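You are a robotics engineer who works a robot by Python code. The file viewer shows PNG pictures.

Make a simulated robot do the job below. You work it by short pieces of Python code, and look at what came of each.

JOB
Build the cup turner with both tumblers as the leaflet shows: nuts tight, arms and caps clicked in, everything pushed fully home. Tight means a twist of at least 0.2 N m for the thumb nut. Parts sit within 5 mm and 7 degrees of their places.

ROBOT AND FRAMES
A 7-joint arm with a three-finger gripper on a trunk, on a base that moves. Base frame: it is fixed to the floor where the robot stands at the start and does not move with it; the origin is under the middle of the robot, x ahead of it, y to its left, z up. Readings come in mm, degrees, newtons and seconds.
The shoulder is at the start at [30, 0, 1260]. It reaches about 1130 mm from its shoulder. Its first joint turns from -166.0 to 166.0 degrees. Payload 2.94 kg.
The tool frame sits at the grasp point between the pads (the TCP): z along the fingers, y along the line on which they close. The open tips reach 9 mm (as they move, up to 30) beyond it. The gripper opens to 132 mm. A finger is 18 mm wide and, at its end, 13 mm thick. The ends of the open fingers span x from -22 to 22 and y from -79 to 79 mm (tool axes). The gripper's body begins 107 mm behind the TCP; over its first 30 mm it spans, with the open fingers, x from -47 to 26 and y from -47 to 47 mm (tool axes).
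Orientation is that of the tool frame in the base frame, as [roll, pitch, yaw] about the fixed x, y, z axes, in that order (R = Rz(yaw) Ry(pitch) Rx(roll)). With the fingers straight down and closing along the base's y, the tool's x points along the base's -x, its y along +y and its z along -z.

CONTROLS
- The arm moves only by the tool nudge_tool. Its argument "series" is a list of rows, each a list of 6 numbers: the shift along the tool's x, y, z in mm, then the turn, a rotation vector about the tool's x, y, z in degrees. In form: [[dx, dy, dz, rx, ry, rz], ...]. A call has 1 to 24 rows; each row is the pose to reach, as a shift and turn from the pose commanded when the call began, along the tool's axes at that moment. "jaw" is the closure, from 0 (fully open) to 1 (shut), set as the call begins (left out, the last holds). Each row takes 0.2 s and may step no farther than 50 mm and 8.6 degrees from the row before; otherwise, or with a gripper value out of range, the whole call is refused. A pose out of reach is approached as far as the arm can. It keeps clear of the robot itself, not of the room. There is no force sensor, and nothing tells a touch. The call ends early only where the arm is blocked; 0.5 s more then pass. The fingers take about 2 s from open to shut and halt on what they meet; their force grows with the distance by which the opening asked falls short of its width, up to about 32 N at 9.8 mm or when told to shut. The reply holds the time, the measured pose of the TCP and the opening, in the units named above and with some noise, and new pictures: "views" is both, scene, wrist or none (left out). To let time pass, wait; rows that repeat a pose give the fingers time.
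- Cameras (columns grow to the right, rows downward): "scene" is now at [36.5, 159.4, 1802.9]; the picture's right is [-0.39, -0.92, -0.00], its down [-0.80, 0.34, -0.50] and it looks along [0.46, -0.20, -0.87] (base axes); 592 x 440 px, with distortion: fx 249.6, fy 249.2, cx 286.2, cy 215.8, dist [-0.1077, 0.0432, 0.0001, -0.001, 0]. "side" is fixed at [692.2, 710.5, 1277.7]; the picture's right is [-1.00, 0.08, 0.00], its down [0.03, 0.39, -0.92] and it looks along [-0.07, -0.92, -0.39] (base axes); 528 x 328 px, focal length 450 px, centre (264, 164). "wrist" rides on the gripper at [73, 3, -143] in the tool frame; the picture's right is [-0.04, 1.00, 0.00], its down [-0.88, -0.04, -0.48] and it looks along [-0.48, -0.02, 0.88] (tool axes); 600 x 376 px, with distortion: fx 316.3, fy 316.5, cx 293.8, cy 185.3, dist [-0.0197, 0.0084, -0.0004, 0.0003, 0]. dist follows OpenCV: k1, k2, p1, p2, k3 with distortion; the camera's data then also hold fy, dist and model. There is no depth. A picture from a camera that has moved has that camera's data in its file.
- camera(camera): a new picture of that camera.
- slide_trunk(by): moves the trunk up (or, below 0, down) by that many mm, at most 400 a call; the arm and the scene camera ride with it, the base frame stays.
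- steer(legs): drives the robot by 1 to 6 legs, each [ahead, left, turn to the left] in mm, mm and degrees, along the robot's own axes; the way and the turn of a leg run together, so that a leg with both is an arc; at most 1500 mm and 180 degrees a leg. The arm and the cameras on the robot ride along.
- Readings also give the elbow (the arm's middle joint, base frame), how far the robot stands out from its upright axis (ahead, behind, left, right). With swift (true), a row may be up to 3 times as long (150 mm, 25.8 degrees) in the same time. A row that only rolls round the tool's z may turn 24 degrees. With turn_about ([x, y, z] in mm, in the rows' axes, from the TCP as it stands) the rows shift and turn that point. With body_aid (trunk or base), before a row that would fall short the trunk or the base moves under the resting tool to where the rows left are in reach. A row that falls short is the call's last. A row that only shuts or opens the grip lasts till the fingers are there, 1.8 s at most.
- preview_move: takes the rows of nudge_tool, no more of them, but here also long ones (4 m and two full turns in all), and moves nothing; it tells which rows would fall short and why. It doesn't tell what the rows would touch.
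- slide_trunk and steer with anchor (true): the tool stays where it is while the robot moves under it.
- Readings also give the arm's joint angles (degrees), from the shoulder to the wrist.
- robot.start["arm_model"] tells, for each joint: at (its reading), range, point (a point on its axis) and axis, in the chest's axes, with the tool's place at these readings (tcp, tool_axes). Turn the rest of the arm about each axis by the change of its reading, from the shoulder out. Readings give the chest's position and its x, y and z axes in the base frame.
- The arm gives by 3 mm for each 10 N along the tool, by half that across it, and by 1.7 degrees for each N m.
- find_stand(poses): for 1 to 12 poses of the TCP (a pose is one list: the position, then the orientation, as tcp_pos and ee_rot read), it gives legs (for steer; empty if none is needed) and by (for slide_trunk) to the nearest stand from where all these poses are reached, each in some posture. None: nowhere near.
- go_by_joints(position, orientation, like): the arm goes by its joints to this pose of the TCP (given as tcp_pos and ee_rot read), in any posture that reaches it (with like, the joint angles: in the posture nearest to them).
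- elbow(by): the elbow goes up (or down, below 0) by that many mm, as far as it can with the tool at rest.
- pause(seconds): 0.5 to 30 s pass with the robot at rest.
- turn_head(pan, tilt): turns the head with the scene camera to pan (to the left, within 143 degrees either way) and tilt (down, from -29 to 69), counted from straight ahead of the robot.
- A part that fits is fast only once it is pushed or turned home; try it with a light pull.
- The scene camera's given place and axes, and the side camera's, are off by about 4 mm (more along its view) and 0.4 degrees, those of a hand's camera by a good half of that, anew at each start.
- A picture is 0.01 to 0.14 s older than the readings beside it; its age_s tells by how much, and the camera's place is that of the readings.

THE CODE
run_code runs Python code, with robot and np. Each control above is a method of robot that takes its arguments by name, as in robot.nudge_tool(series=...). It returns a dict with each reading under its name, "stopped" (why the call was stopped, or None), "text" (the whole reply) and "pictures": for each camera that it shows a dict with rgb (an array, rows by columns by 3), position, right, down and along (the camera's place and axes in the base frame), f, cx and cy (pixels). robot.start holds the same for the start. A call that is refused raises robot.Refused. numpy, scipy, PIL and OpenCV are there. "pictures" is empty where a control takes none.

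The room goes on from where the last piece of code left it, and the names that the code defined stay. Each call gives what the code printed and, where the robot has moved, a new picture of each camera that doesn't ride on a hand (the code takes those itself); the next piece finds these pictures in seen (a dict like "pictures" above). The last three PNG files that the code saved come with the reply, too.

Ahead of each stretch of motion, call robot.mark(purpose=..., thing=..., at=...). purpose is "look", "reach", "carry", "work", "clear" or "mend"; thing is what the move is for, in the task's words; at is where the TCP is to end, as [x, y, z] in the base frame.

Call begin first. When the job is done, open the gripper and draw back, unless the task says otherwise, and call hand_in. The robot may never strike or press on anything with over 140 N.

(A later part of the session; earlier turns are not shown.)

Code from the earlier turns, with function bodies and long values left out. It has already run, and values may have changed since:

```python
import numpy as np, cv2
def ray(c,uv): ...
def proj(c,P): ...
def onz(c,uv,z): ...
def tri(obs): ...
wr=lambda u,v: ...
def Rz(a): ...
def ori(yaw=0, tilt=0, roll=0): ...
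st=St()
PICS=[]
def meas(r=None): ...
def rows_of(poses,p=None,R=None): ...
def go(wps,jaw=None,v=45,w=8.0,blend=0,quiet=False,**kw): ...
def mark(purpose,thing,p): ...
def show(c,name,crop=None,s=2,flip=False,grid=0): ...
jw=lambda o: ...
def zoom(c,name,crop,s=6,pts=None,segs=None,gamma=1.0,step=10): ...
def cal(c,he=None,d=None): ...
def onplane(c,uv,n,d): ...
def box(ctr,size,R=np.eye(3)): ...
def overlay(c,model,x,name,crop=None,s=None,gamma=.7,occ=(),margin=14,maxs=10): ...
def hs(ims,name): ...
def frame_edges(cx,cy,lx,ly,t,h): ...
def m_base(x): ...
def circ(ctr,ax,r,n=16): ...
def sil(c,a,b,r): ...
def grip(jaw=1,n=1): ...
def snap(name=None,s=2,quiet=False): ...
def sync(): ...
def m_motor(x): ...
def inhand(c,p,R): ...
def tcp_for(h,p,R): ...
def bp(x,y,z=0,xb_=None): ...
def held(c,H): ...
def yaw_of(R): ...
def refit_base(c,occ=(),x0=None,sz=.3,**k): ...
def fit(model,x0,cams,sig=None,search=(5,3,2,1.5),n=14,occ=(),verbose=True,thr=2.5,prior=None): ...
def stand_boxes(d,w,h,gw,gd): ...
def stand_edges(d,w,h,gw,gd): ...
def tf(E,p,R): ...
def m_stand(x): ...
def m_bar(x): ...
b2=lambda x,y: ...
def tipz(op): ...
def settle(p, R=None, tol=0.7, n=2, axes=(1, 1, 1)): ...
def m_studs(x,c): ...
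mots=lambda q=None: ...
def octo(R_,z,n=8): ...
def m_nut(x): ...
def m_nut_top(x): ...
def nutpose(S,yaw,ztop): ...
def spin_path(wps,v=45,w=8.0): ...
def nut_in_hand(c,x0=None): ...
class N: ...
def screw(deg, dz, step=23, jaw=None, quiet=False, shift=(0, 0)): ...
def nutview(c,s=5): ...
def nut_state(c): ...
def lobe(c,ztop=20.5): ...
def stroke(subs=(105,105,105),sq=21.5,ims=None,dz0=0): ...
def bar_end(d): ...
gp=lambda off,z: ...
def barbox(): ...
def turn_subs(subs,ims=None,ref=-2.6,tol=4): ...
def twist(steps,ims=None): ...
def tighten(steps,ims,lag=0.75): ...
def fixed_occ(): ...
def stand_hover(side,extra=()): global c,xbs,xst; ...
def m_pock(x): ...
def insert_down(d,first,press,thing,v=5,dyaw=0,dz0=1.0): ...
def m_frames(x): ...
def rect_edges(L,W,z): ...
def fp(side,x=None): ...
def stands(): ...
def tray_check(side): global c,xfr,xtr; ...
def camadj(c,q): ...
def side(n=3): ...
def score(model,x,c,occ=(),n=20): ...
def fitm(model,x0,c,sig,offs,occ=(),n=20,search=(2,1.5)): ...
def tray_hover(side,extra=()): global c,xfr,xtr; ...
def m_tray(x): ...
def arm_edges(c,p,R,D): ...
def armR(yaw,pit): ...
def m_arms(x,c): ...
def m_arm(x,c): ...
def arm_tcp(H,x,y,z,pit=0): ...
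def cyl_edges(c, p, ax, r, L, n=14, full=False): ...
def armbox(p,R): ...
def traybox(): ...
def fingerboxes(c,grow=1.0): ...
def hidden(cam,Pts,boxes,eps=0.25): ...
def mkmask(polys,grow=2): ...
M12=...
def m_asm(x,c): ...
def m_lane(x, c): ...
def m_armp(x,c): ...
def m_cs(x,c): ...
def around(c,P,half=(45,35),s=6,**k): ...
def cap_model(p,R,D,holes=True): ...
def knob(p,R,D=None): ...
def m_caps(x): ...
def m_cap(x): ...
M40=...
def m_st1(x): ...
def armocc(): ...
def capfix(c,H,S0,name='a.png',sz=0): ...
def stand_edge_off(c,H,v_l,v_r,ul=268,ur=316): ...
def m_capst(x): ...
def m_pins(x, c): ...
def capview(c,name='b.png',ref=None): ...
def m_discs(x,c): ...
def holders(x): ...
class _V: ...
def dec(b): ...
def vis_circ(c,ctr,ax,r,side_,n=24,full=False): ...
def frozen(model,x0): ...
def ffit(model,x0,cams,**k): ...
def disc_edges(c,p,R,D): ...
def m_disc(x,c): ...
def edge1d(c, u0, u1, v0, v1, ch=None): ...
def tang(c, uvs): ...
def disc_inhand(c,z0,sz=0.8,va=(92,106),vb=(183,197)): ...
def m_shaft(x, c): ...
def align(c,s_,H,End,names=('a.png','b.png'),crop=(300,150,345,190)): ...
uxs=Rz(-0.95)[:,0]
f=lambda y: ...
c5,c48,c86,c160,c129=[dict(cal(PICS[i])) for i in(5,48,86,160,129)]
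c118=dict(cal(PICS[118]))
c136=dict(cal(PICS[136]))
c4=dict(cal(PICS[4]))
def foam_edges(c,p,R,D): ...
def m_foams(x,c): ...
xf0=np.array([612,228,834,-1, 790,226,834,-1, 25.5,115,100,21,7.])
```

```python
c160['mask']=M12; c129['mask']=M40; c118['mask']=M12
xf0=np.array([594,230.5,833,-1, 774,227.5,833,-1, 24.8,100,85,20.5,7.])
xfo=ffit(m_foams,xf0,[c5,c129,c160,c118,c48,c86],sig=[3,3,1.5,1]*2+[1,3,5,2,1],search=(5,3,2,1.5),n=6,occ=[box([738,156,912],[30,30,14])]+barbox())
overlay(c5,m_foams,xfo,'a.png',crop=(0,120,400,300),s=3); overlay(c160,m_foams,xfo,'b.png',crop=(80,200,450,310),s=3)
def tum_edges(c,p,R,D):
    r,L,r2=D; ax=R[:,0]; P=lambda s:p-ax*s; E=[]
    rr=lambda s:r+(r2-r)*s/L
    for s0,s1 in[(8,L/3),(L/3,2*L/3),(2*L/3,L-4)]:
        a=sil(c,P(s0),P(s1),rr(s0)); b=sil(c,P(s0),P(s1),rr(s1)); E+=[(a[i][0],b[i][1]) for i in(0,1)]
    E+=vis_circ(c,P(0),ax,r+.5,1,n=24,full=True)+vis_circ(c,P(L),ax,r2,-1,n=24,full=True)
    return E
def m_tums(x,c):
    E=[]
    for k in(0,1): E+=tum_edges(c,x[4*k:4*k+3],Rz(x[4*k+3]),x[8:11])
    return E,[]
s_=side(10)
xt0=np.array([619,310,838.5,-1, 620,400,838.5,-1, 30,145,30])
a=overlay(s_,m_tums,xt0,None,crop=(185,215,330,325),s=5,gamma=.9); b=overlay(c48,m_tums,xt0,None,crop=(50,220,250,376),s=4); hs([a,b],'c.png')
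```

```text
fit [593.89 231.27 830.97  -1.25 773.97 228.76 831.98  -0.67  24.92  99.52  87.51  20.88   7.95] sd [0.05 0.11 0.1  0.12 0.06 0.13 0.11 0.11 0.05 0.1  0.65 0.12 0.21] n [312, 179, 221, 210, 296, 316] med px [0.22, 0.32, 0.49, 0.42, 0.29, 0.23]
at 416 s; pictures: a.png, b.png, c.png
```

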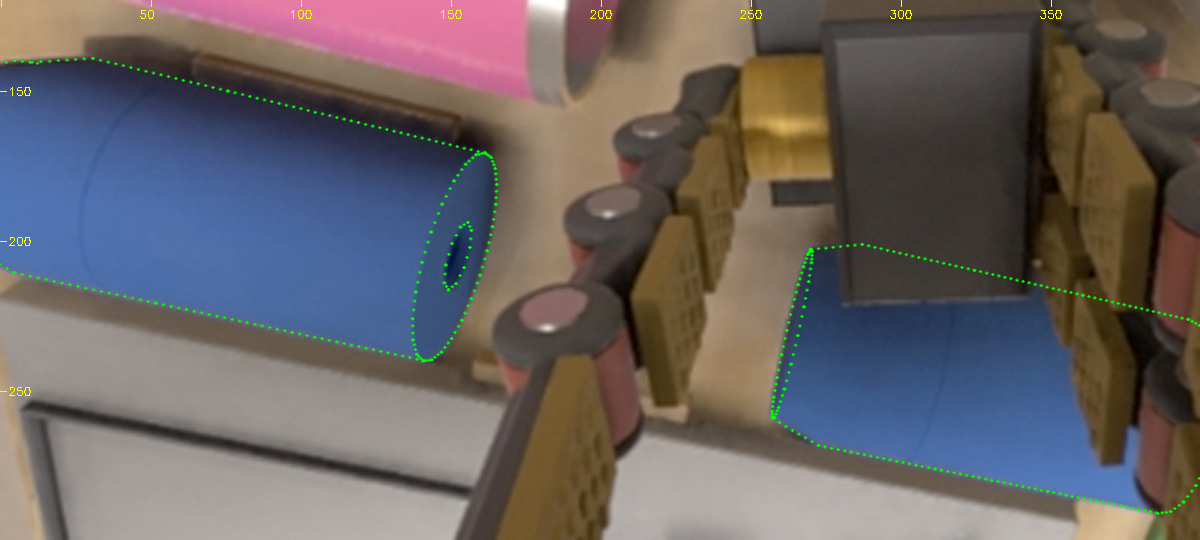

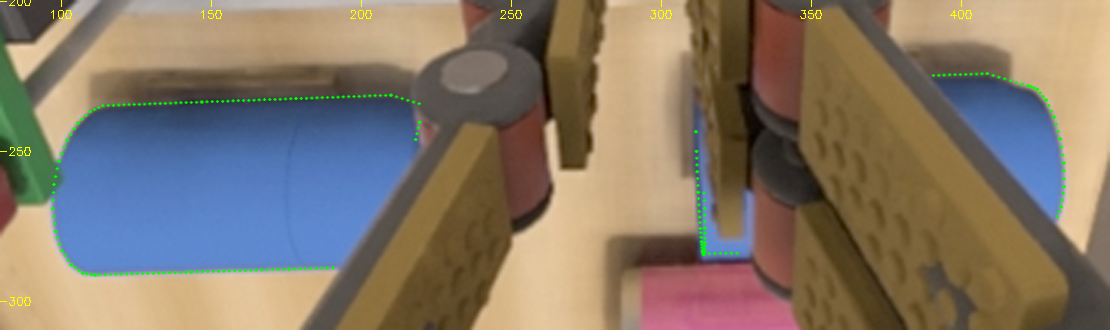

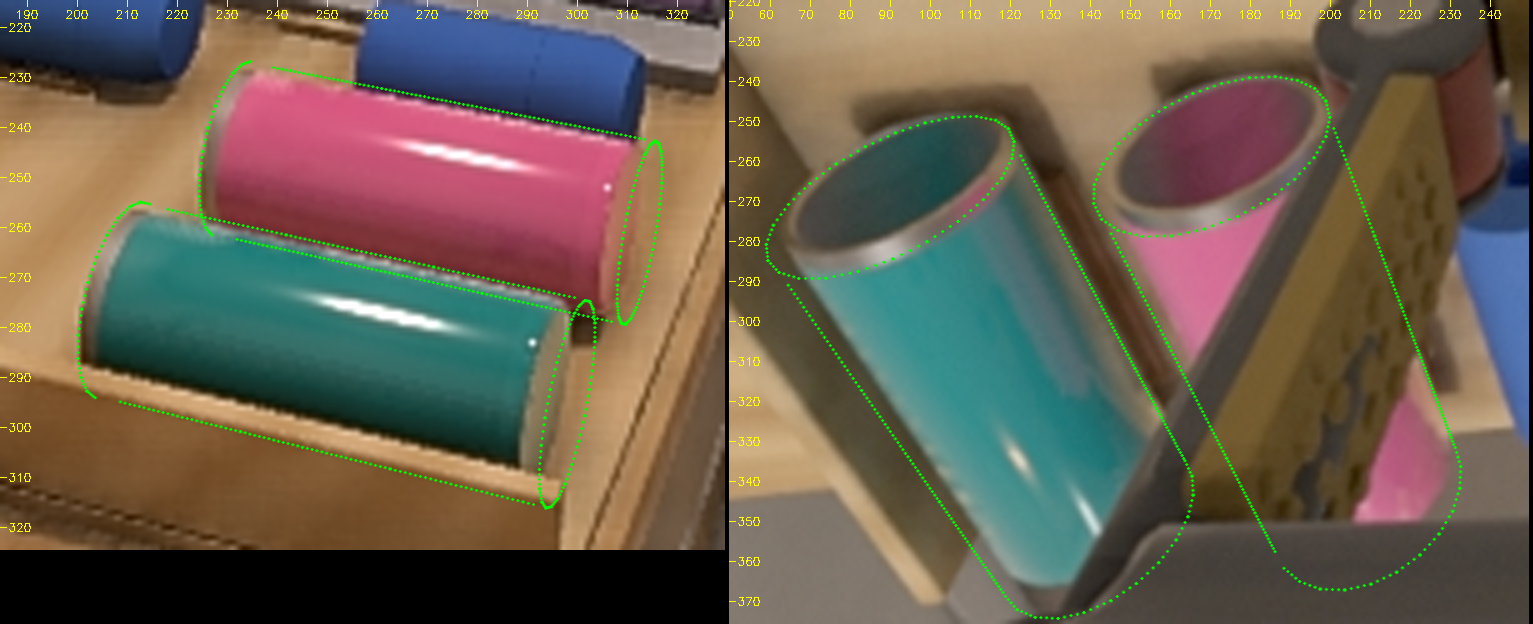

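```python
xt0=np.array([619,309,836.5,-1, 620,396,836.5,-1, 28,139,28])
wallb=[box([650,453,830],[420,8,43])]
xt=ffit(m_tums,xt0,[c5,c48,c86,c118,c4,s_],sig=[3,3,1.5,1]*2+[1,4,1],search=(5,3,2,1.5),n=6,occ=wallb)
a=overlay(s_,m_tums,xt,None,crop=(185,215,330,325),s=5,gamma=.9); b=overlay(c48,m_tums,xt,None,crop=(50,220,250,376),s=4); hs([a,b],'a.png')
overlay(c4,m_tums,xt,'b.png',crop=(0,0,600,376),s=2)
print('cleat by near foam',tri([(c5,wr(305,322)),(c86,wr(198,394))]), onz(c5,wr(130,280),816),onz(c5,wr(305,318),816))
print('cleat by far foam',onz(c136,wr(255,100),816),onz(c136,wr(368,278),816))
```

```text
fit [620.12 307.77 834.66  -1.77 622.21 399.05 836.54  -0.43  27.53 139.65  29.88] sd [0.06 0.11 0.15 0.09 0.13 0.16 0.22 0.23 0.08 0.24 0.16] n [131, 102, 220, 65, 132, 392] med px [0.63, 0.74, 0.21, 0.27, 0.83, 0.47]
cleat by near foam (array([585.24, 254.6 , 810.81]), [0.2, 0.2]) [527.99 258.61 816.  ] [586.96 259.2  816.  ]
cleat by far foam [705.05 255.73 816.  ] [763.75 255.36 816.  ]
at 416 s; pictures: a.png, b.png
```

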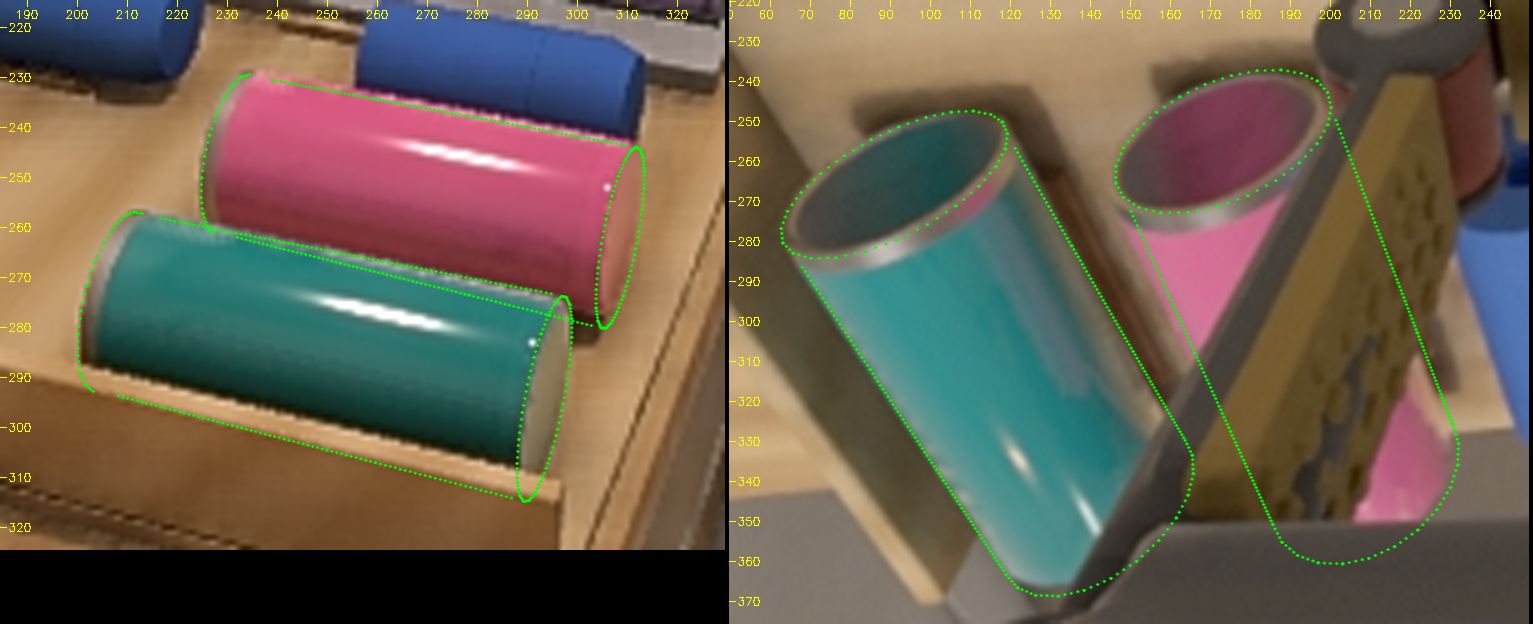

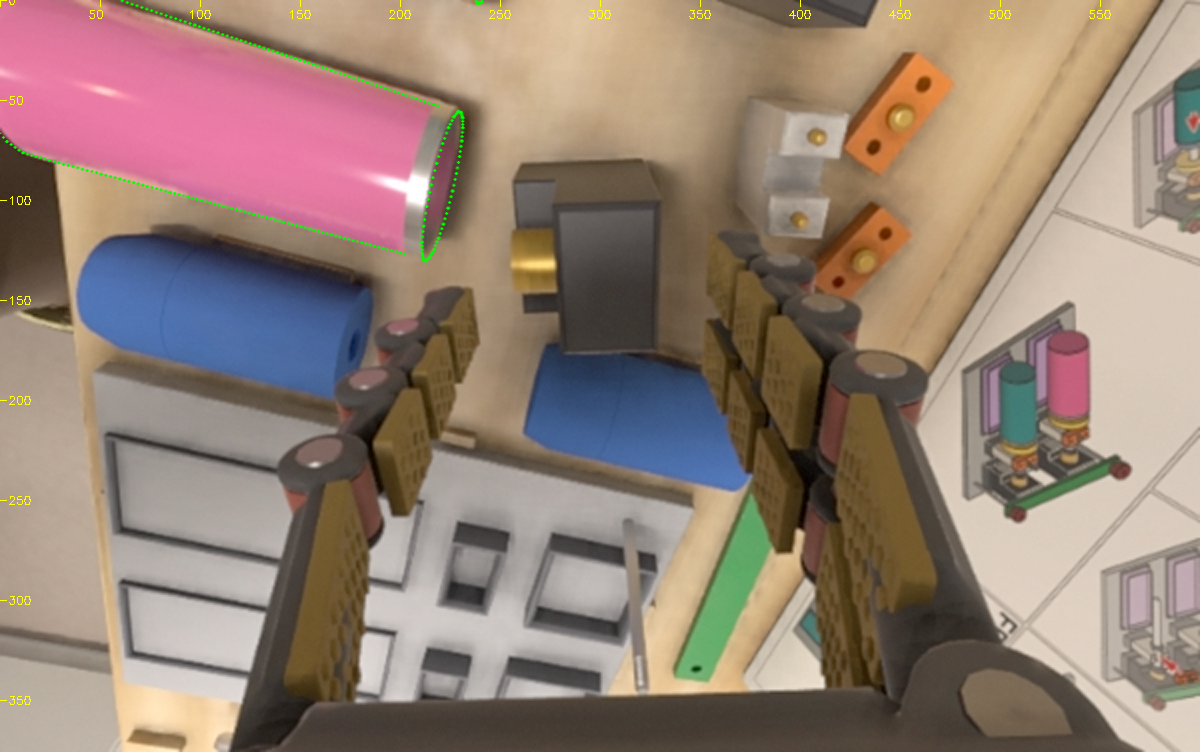

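```python
print(st.last['text'])
print(barbox())
for v in(150,190,230,270):
    im=np.asarray(s_['rgb'],float).sum(2)[v]; u=470+np.argmax(-np.diff(im[470:510])); o,d=ray(s_,(u+.5,v))
    t=-(o[:2]@d[:2])/(d[:2]@d[:2]); q=o+t*d; print(v,u,np.round(q),np.linalg.norm(q[:2]))
def preview(poses):
    r=robot.preview_move(series=rows_of(poses)); print(r['text'])
preview([(np.array([540,232,900.]),ori(0)),(np.array([445,100,895.]),ori(0)),(np.array([445,9,893.]),ori(0)),(np.array([400,9,893.]),ori(0)),(np.array([395,113,893.]),ori(0))])
```

```text
time: 416.3
tcp_pos: [624.8, -149.5, 912.4]
ee_rot: [179.9, 0.4, -114.2]
opening: 12.2
joint angles: [14.5, 33.5, 31.6, 81.0, 0.9, 33.7, -81.1]
elbow: [362.1, -84.9, 1501.7]
joints allow a turn about the tool's z of: [250.0, -90.0]
trunk travel left (down, up): [-324.0, 216.0]
robot x, y, heading: [-3.0, 2.5, 0.2]
stands out: [686.0, 270.0, 275.0, 270.0]
chest position: [5.9, 0.2, 1259.2]
chest axes: [[1.0, 0.0002, -0.0048], [-0.0002, 1.0, -0.0005], [0.0048, 0.0005, 1.0]]
head pan, tilt: [-23.2, 60.0]
[(array([739.9,  57. , 901.2]), array([ 12.2, 111.5,   3.2]), array([[ 1.  ,  0.02,  0.  ],
       [-0.02,  1.  ,  0.  ],
       [ 0.  ,  0.  ,  1.  ]]))]
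150 474 [218. -31. 940.] 220.12500027452037
190 475 [200. -32. 850.] 202.9813135576164
230 474 [186. -33. 754.] 188.58082225807823
270 493 [131. -31. 662.] 134.26312787289322
every row is in reach
at 416 s; pictures: scene, side
```

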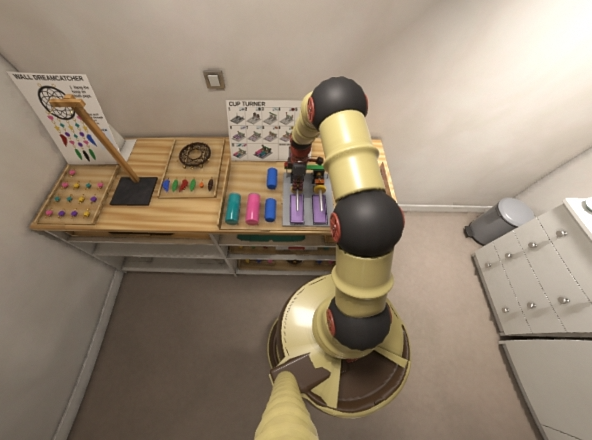

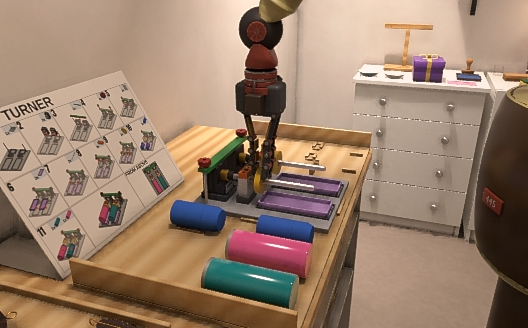

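```python
FD=np.array([24.95,99.6,87.5,20.9,7.9])
pm=meas()[0]
mark('clear','disc',[pm[0],pm[1],935])
go([(st.p+[-0.5,0,0.6],None)],jaw=jw(19),quiet=True); grip(jw(19))
go([(np.array([pm[0]-1,st.p[1],935]),None,12)],quiet=True)
gf=np.array([537.0,231.8,854.0])
mark('reach','foam',gf)
go([(np.array([590,165,940]),ori(45),45),(gf+[5,-8,62],ori(2),45),(gf+[0,0,40],ori(-1.2),20)],jaw=jw(57))
c=snap('a.png')
def m_foam(x,c): return foam_edges(c,x[:3],armR(x[3],x[4]),FD),[]
x1=ffit(m_foam,[593.9,231.2,833,-1.2,0],[c],sig=[3,3,1,1.5,0],search=(5,3,2,1.5),n=6)
print(inhand(c,x1[:3]+Rz(x1[3])@[-57,0,0],np.eye(3))[0])
overlay(c,m_foam,x1,'b.png')
```

```text
t=417.9 tcp [632.19 109.38 913.1 ] err [-0.13 -1.71  2.21] rot err [0.4, 0.09, 0.05] open 18.2 j [14.4, 33.1, 31.7, 81.4, 0.9, 33.4, -81.0] 
t=422.3 tcp [533.96 231.81 898.2 ] err [-3.04  0.01  4.2 ] rot err [0.0, -0.0, 0.4] open 56.4 j [0.0, 27.7, 36.2, 89.2, 0.2, 26.6, 23.9] 
pic 164 cam-reading [ 2.07 -0.18 -0.89]
fit [593.03 230.95 831.87  -0.97   0.  ] sd [0.08 0.14 0.23 0.12] n [240] med px [0.09]
[-2.08  0.14 66.33]
at 422 s; pictures: scene, side, a.png, b.png
```

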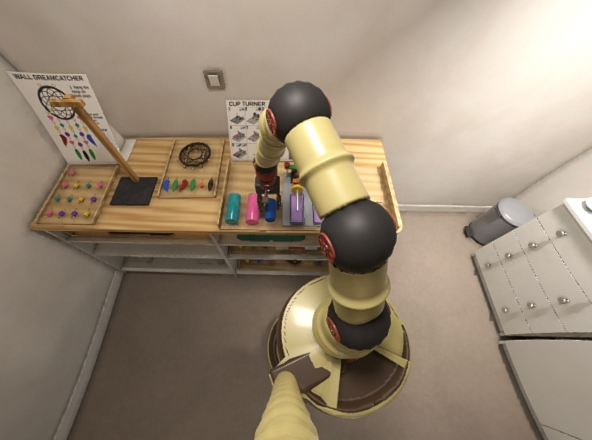

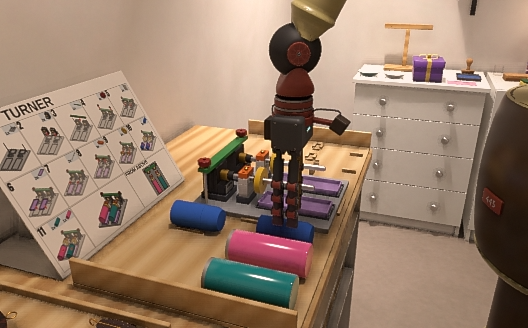

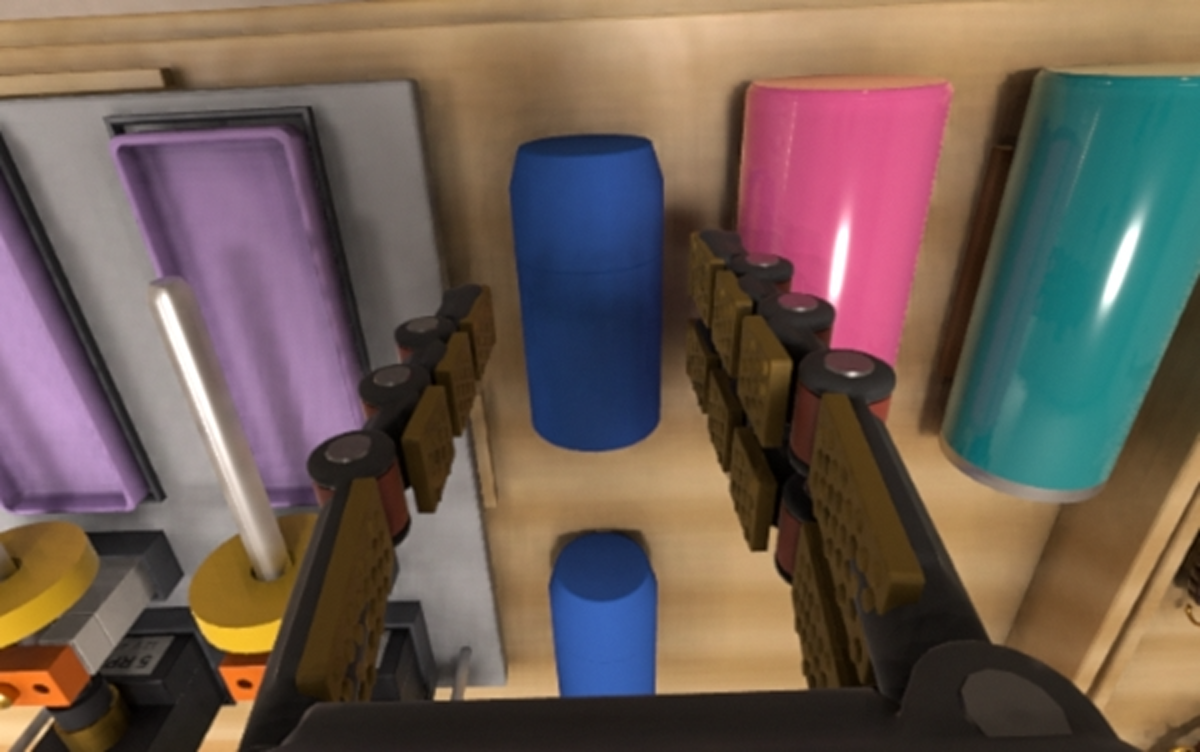

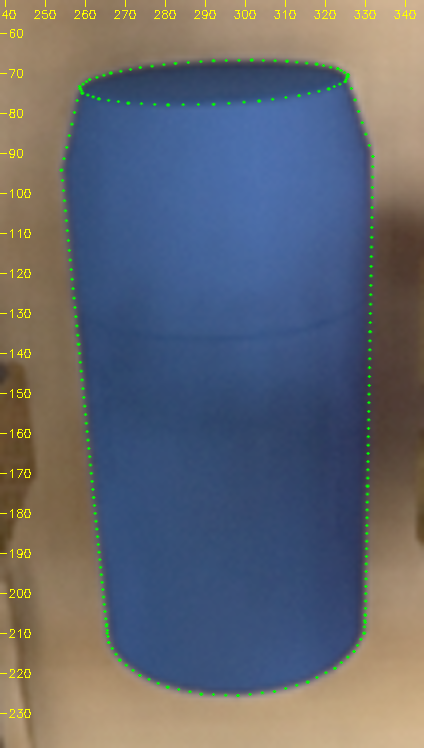

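```python
c164=c
def m_tums2(x,c): return m_tums(np.r_[x[:9],x[9],x[8]],c)
xt=ffit(m_tums2,[620,310,836,-1,621,399,836,-1,28.5,140],[c164,c86,c5,c4],sig=[3,3,1.5,1]*2+[1,3],search=(4,3,2,1.5),n=6,occ=wallb)
overlay(c164,m_tums2,xt,'b.png',crop=(340,20,600,270),s=3)
print('wall',onz(c164,wr(1105,650),851),onz(c164,wr(1190,470),851),onz(c164,wr(1055,510),808.5))
```

```text
fit [619.48 308.65 834.19  -1.12 621.32 399.76 834.04  -1.21  28.78 140.08] sd [0.08 0.14 0.2  0.09 0.1  0.13 0.19 0.16 0.06 0.1 ] n [222, 196, 110, 150] med px [0.3, 0.3, 0.64, 0.59]
wall [722.36 456.21 851.  ] [620.09 453.93 851.  ] [676.06 447.41 808.5 ]
at 422 s; pictures: b.png
```

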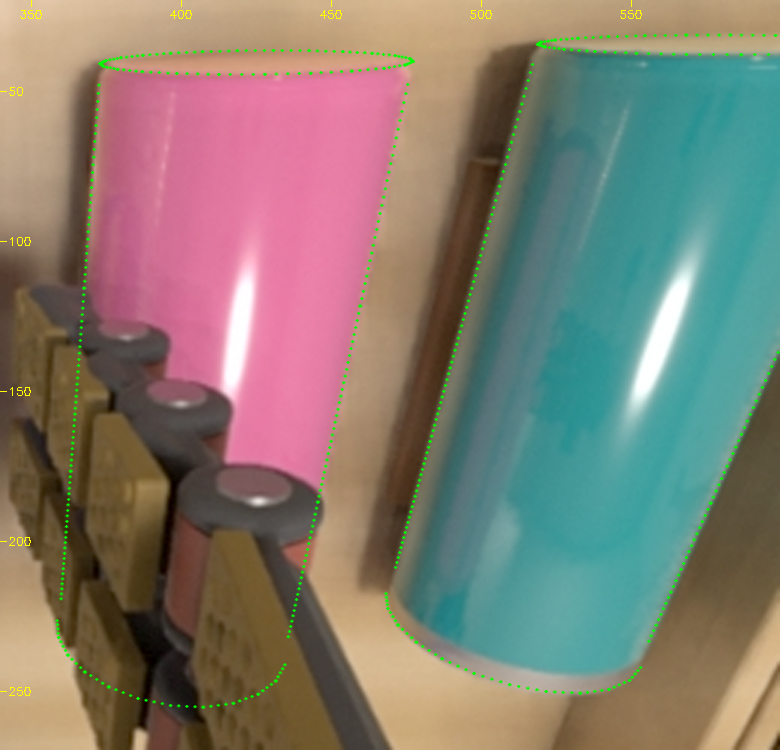

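```python
pt=np.array([537.5,231.6,852.3])
go([(pt+[0,0,10],ori(-1.3),14),(pt,None,6)])
grip(1)
c=snap('a.png')
x1=ffit(m_foam,x1,[c],sig=[3,3,2,1.5,1],search=(5,3,2,1.5),n=6)
HF=inhand(c,x1[:3],armR(x1[3],0)); print(HF[0],yaw_of(HF[1]))
overlay(c,m_foam,x1,'b.png')
```

```text
t=424.4 tcp [537.14 230.24 854.  ] err [-0.36 -1.36  1.7 ] rot err [0.0, 0.1, -0.1] open 56.4 j [0.2, 32.4, 37.5, 86.4, 0.2, 23.5, 24.2] 
t=425.6 tcp [536.89 230.57 854.1 ] err [-0.61 -1.03  1.8 ] rot err [0.11, 0.3, -0.0] open 49.0 j [0.3, 32.4, 37.5, 86.4, 0.9, 23.6, 23.5] 
pic 165 cam-reading [-0.47 -0.5  -0.9 ]
fit [594.02 229.46 831.77  -1.15   0.27] sd [0.07 0.12 0.15 0.1  0.14] n [213] med px [0.1]
[-57.26   0.15  22.03] 179.84613115582275
at 426 s; pictures: scene, side, a.png, b.png
```

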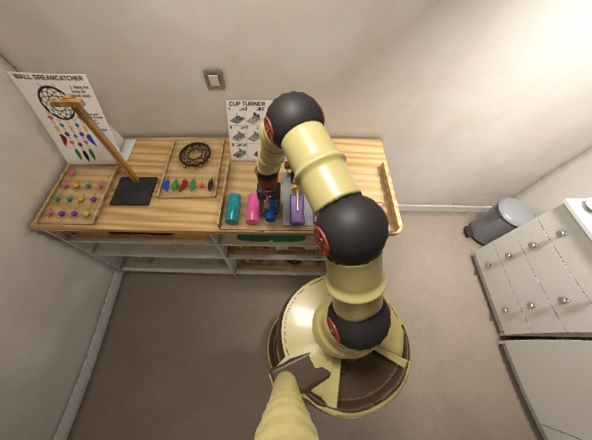

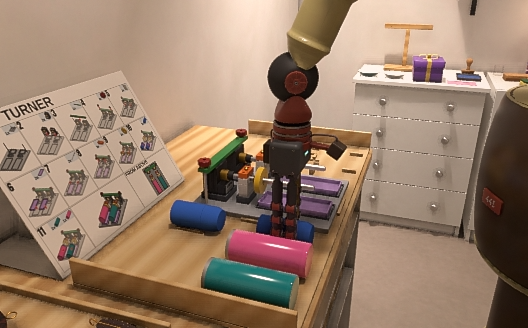

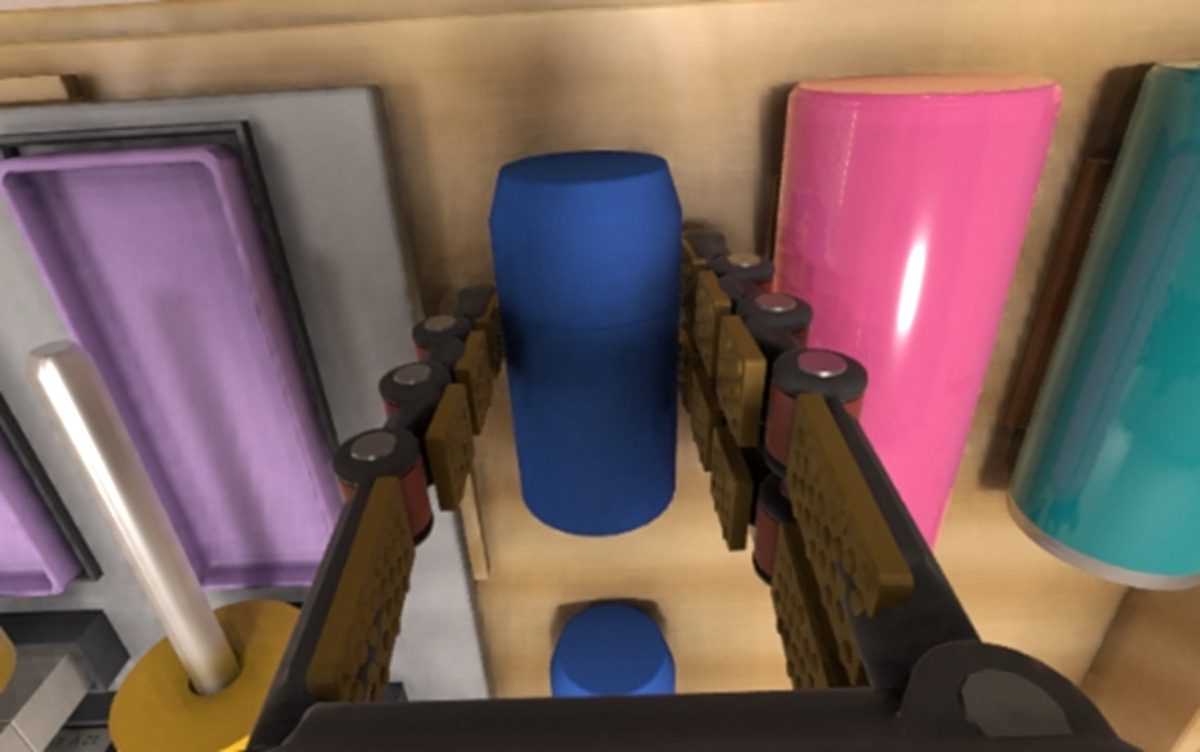

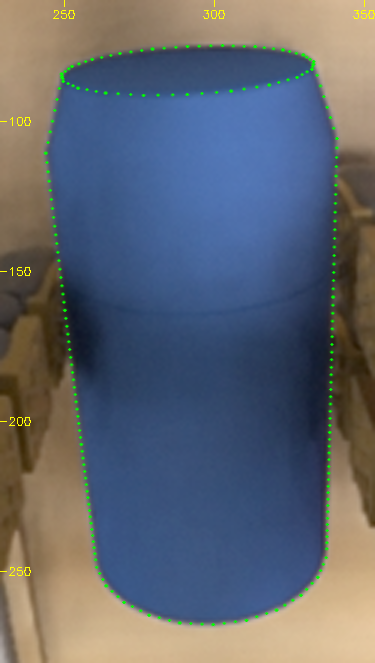

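```python
EndR=np.array([516.0,8.6,870.6])
pt,Rt=tcp_for(HF,EndR+[-8,0,-0.5],Rz(-0.95)); print(pt)
mark('carry','foam',pt)
p0=st.p.copy()
go([(p0+[0,-0.5,18],None,10),(p0+[-15,-5,44],Rt,30),(np.array([446,185,896]),Rt,45),(np.array([444,40,894]),Rt,45),(pt+[-4,5,0.5],Rt,30),(pt,Rt,8)])
c=snap('a.png')
s_=side(10); zoom(s_,'b.png',(300,140,380,205),12,gamma=.8,step=5)
p,R=held(c,HF)
x1=ffit(m_foam,np.r_[p,yaw_of(R),0],[c],sig=[1,1,1,1,1],search=(3,2,1.5),n=6); print('held',p)
```

```text
[450.86   9.51 892.43]
t=429.1 tcp [452.34   6.45 893.3 ] err [ 1.48 -3.07  0.87] rot err [0.2, 0.3, 0.3] open 49.0 j [24.3, 15.8, 44.0, 105.1, 1.3, 15.5, -1.5] 
pic 166 cam-reading [ 0.72  1.65 -0.26]
fit [509.36   5.77 870.82  -0.73   0.43] sd [0.07 0.12 0.15 0.1  0.12] n [212] med px [0.07]
held [509.36   5.92 870.68]
at 429 s; pictures: scene, side, a.png, b.png
```

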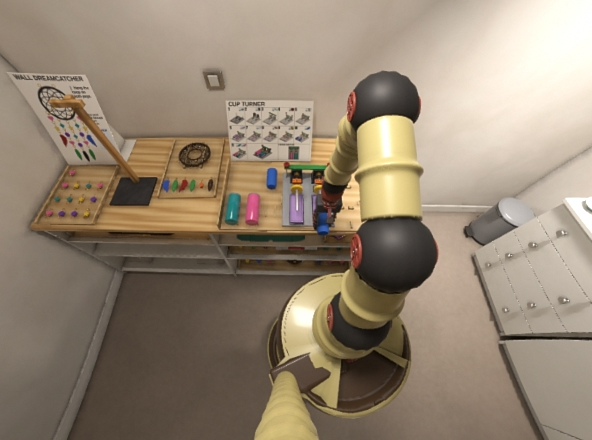

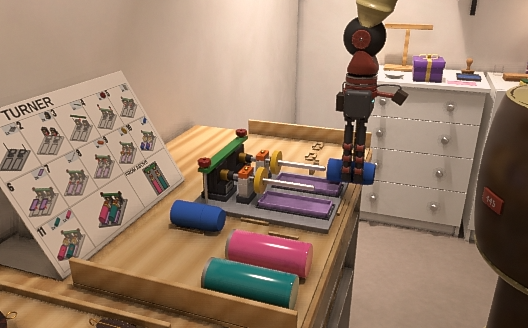

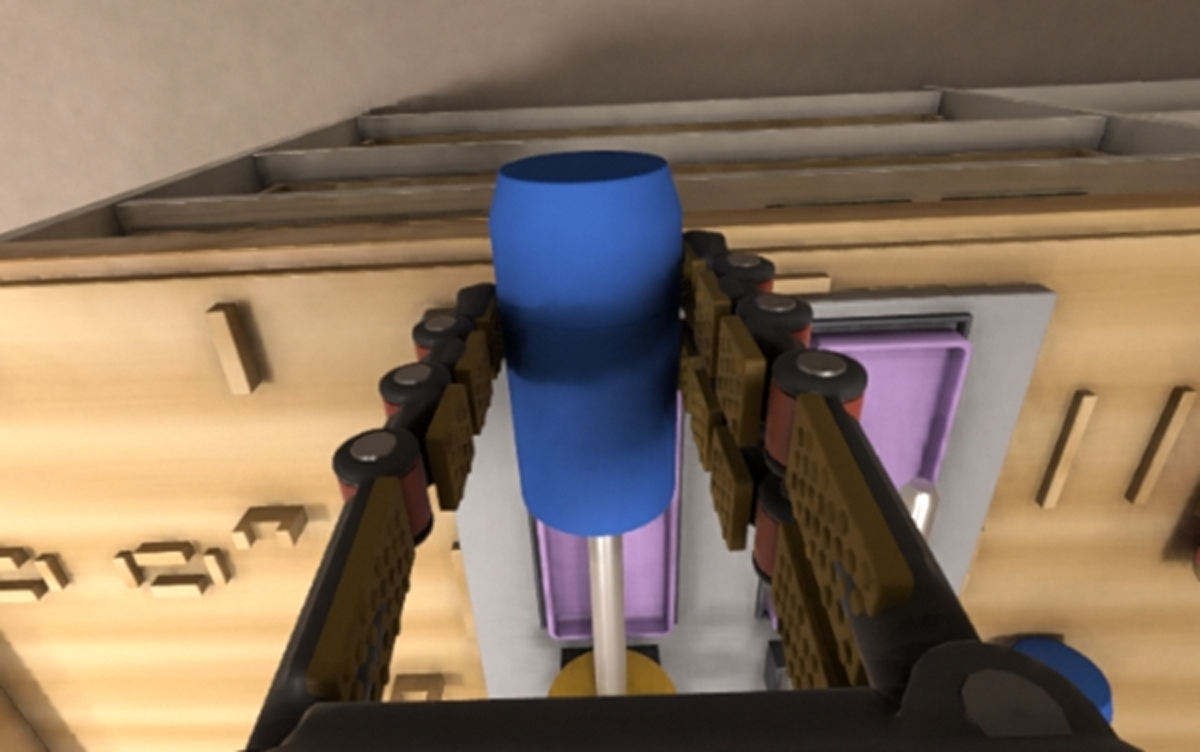

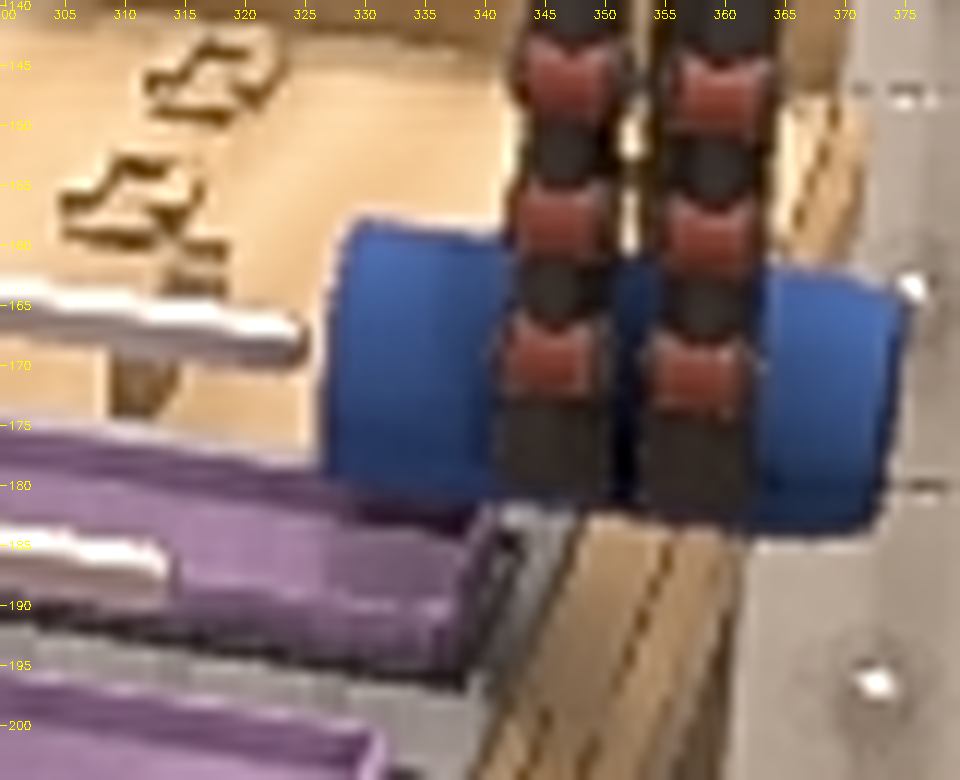

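```python
def shaft_u(c,v,u0=285,u1=322):
    im=np.asarray(c['rgb'],float)[v-2:v+3,u0:u1].mean(0); m=(im[:,0]+im[:,2])/2-im[:,1]   # purple-ness
    m=m/(im.sum(1)/3+10); thr=(m.max()+m.min())/2; k=np.where(m<thr)[0]; mid=int(np.argmin(np.abs(np.arange(len(m))-len(m)/2)+100*(m>=thr)))
    a=mid
    while a>0 and m[a]<thr: a-=1
    b=mid
    while b<len(m)-1 and m[b]<thr: b+=1
    ua=a+(m[a]-thr)/(m[a]-m[a+1]); ub=b-(m[b]-thr)/(m[b]-m[b-1]); return u0+(ua+ub)/2,ub-ua
for v in(274,285,300,310):
    u,w=shaft_u(c,v); print(v,round(u,2),round(w,1),onz(c,(u,v),871.0))
def vedges(s,u,v0,v1,key):
    im=np.asarray(s['rgb'],float)[v0:v1,u]; m=key(im); thr=(np.percentile(m,90)+np.percentile(m,10))/2; k=np.where(m>thr)[0]; a,b=k[0],k[-1]
    return v0+a-(m[a]-thr)/(m[a]-m[a-1]), v0+b+(m[b]-thr)/(m[b]-m[b+1])
blue=lambda im:(im[:,2]-im[:,0])/(im.sum(1)/3+15)
for u in(331,334,338,365,367):
    a,b=vedges(s_,u,150,192,blue); print(u,round(a,2),round(b,2),onplane(s_,(u,(a+b)/2),[0,1,0],x1[1]))
im=np.asarray(s_['rgb'],float)
for u in(304,320): print(u,[(v,tuple(im[v,u].astype(int).tolist())) for v in range(161,173)])
```

```text
274 302.17 16.9 [538.11   6.88 871.  ]
285 302.59 16.8 [548.5    6.71 871.  ]
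300 303.24 16.6 [563.45   6.52 871.  ]
310 303.63 16.7 [573.96   6.35 871.  ]
331 158.29 181.22 [504.13   5.77 869.39]
334 158.7 181.73 [497.38   5.77 869.25]
338 159.13 182.21 [488.44   5.77 869.45]
365 162.19 183.52 [429.53   5.77 872.79]
367 162.21 183.82 [425.25   5.77 873.03]
304 [(161, (240, 193, 141)), (162, (232, 189, 143)), (163, (232, 197, 166)), (164, (255, 245, 227)), (165, (216, 195, 184)), (166, (125, 104, 95)), (167, (139, 113, 102)), (168, (169, 136, 111)), (169, (233, 189, 146)), (170, (232, 181, 128)), (171, (234, 182, 127)), (172, (234, 184, 132))]
320 [(161, (250, 204, 151)), (162, (241, 193, 140)), (163, (240, 191, 140)), (164, (230, 184, 138)), (165, (207, 171, 137)), (166, (255, 246, 227)), (167, (255, 248, 239)), (168, (110, 92, 90)), (169, (103, 80, 79)), (170, (123, 91, 77)), (171, (221, 178, 143)), (172, (222, 173, 124))]
at 429 s; pictures: none, as the robot has not moved
```

```python
p_in=st.p+[0,1.2,1.5]; m0=meas()[0]
mark('work','foam',m0+uxs*77)
go([(p_in+uxs*3,None,3),(p_in+uxs*18,None,4)])
e=meas()[0]-st.p
if e[0]>-2.5: go([(p_in+uxs*45+[0,0,-0.2],None,7)])
c=snap('a.png')
s_=side(6); zoom(s_,'b.png',(260,140,360,205),10,gamma=.8,step=5)
p,R=held(c,HF)
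x1=ffit(m_foam,np.r_[p,yaw_of(R),0],[c],sig=[2,1,1,1,1],search=(3,2,1.5),n=6); print('held',p)
```

```text
t=430.8 tcp [469.84   8.54 894.6 ] err [ 0.98 -1.88  0.67] rot err [0.3, -0.01, 0.2] open 49.0 j [24.1, 17.2, 43.1, 103.0, 1.3, 16.8, -1.2] 
t=432.0 tcp [495.37   7.67 893.  ] err [-0.49 -2.3  -0.73] rot err [0.3, -0.01, 0.2] open 49.0 j [24.1, 19.5, 41.8, 99.6, 1.2, 19.1, -1.2] 
pic 167 cam-reading [ 1.97 -0.04  1.2 ]
fit [552.5    6.99 870.88  -0.81   0.11] sd [0.07 0.13 0.15 0.1  0.12] n [206] med px [0.08]
held [552.51   7.07 870.68]
at 432 s; pictures: scene, side, a.png, b.png
```

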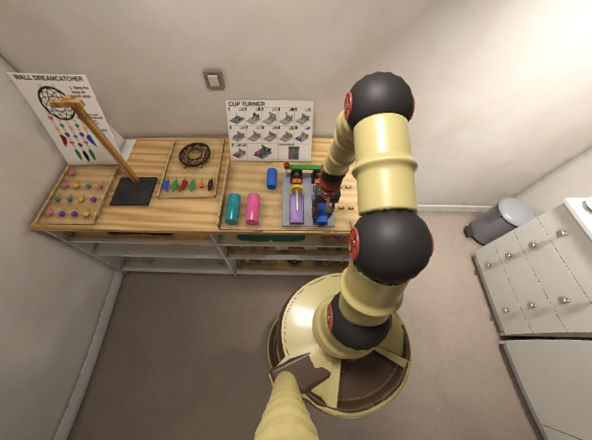

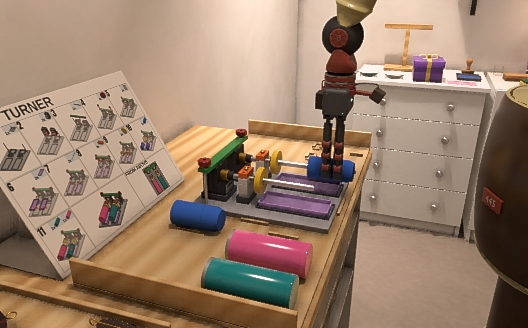

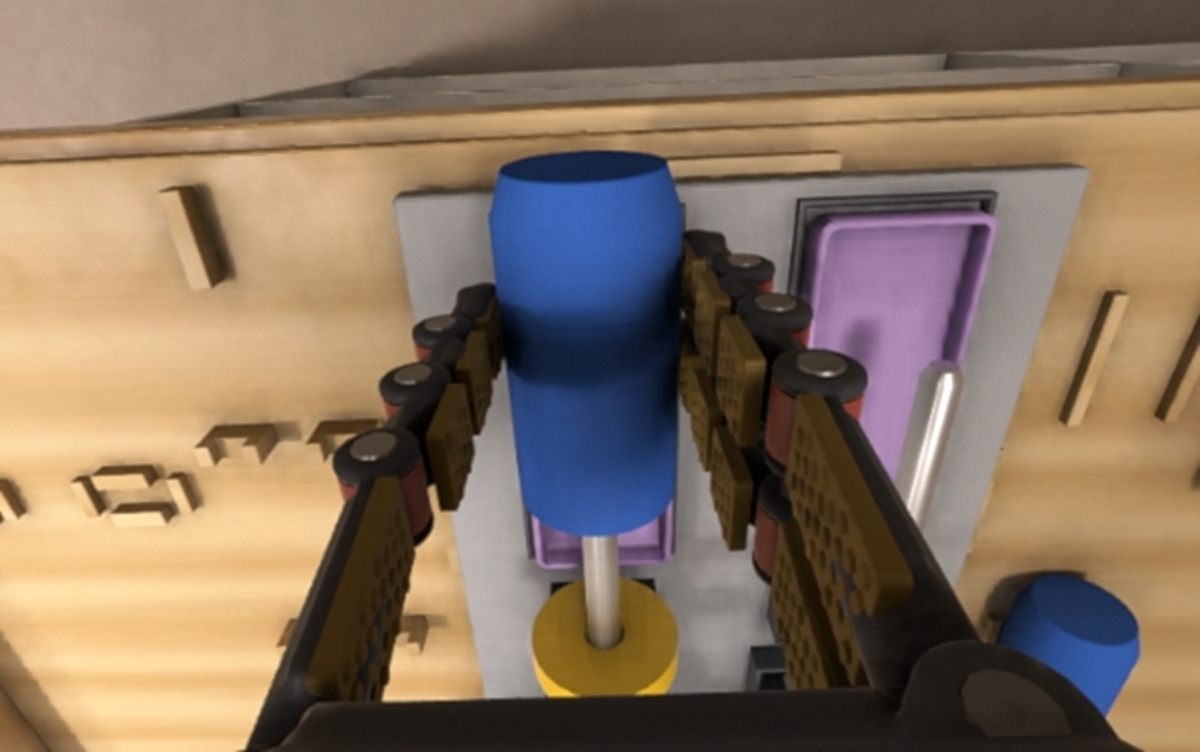

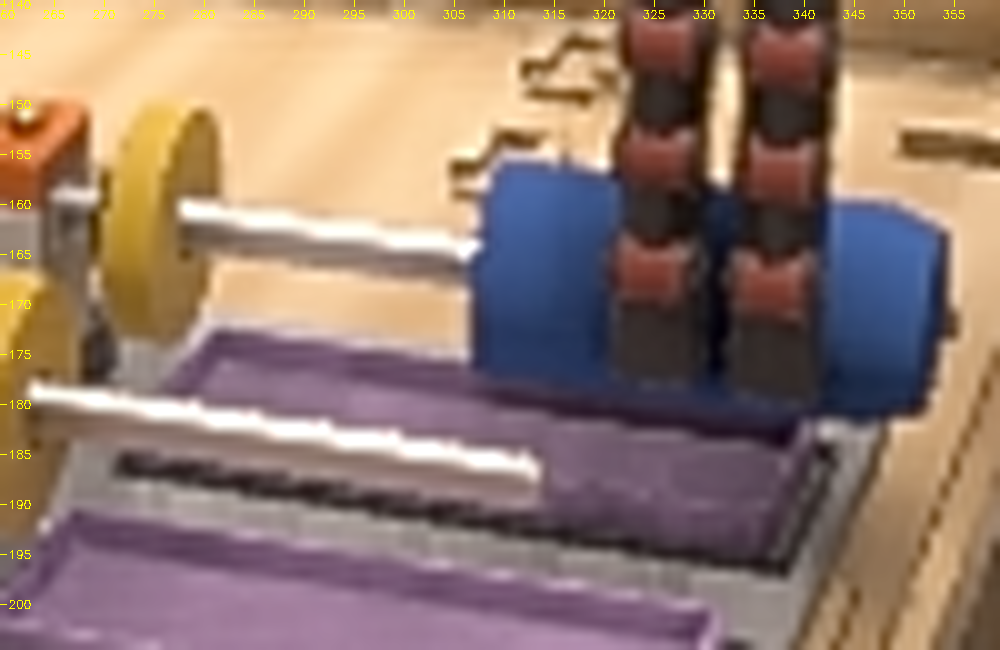

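```python
def push_to(p_in,ds,v=5,lim=-3.2,u=None,dz=0):
    u=uxs if u is None else u
    for d in ds:
        go([(p_in+u*d+[0,0,dz],None,v)])
        if (meas()[0]-st.p)[0]<lim: break
    return d
d=push_to(p_in,[75],v=7,dz=-0.3)
c=snap(); p,R=held(c,HF)
x1=ffit(m_foam,np.r_[p,yaw_of(R),0],[c],sig=[2,1,1,1,1],search=(3,2,1.5),n=6); print('held',p,'depth',x1[0]-516)
show(c,'a.png')
```

```text
t=433.4 tcp [525.06   6.73 894.7 ] err [-0.8  -2.74  1.07] rot err [0.2, 0.2, 0.2] open 49.0 j [24.1, 22.3, 40.1, 95.7, 1.1, 22.1, -1.0] 
pic 168 cam-reading [ 1.11 -0.28 -0.71]
fit [581.85   5.96 872.68  -0.87   0.61] sd [0.09 0.13 0.17 0.1  0.14] n [208] med px [0.2]
held [582.12   6.1  872.18] depth 65.84671202075253
at 433 s; pictures: scene, side, a.png
```

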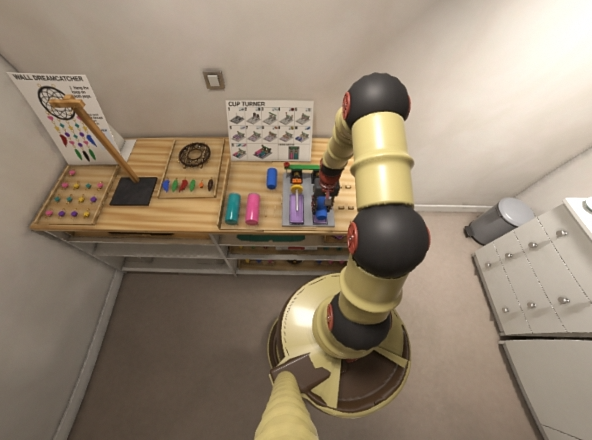

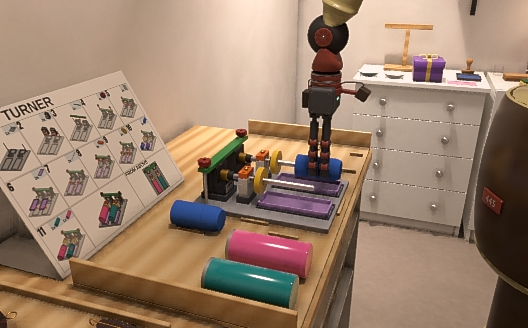

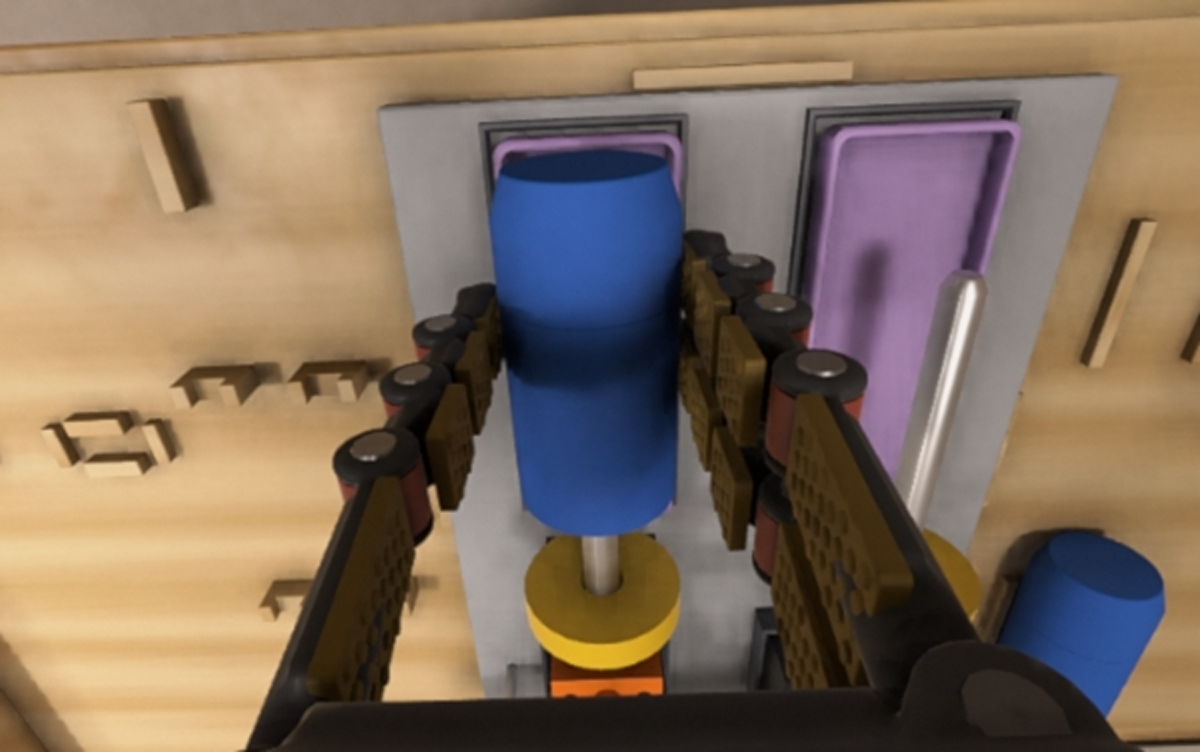

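```python
c168=c
go([(p_in+uxs*83+[0,0,-0.5],None,3)])
c=snap(); c169=c; p,R=held(c,HF)
x1=ffit(m_foam,np.r_[p,yaw_of(R),0],[c],sig=[2,1,1,1,1],search=(3,2,1.5),n=6); print('held',p,'depth',x1[0]-516)
hs([zoom(k,None,(245,230,355,345),5,gamma=.7) for k in(c168,c169)],'a.png')
```

```text
t=434.2 tcp [524.53   7.7  893.5 ] err [-9.32 -1.63  0.07] rot err [0.21, 0.7, 0.2] open 49.0 j [24.0, 23.2, 39.8, 94.9, 0.9, 23.0, -0.7] 
pic 169 cam-reading [ 1.48  0.09 -0.96]
fit [581.12   6.82 870.98  -0.93   1.11] sd [0.08 0.14 0.17 0.11 0.14] n [204] med px [0.2]
held [581.39   7.08 870.48] depth 65.11511049400065
at 434 s; pictures: scene, side, a.png
```

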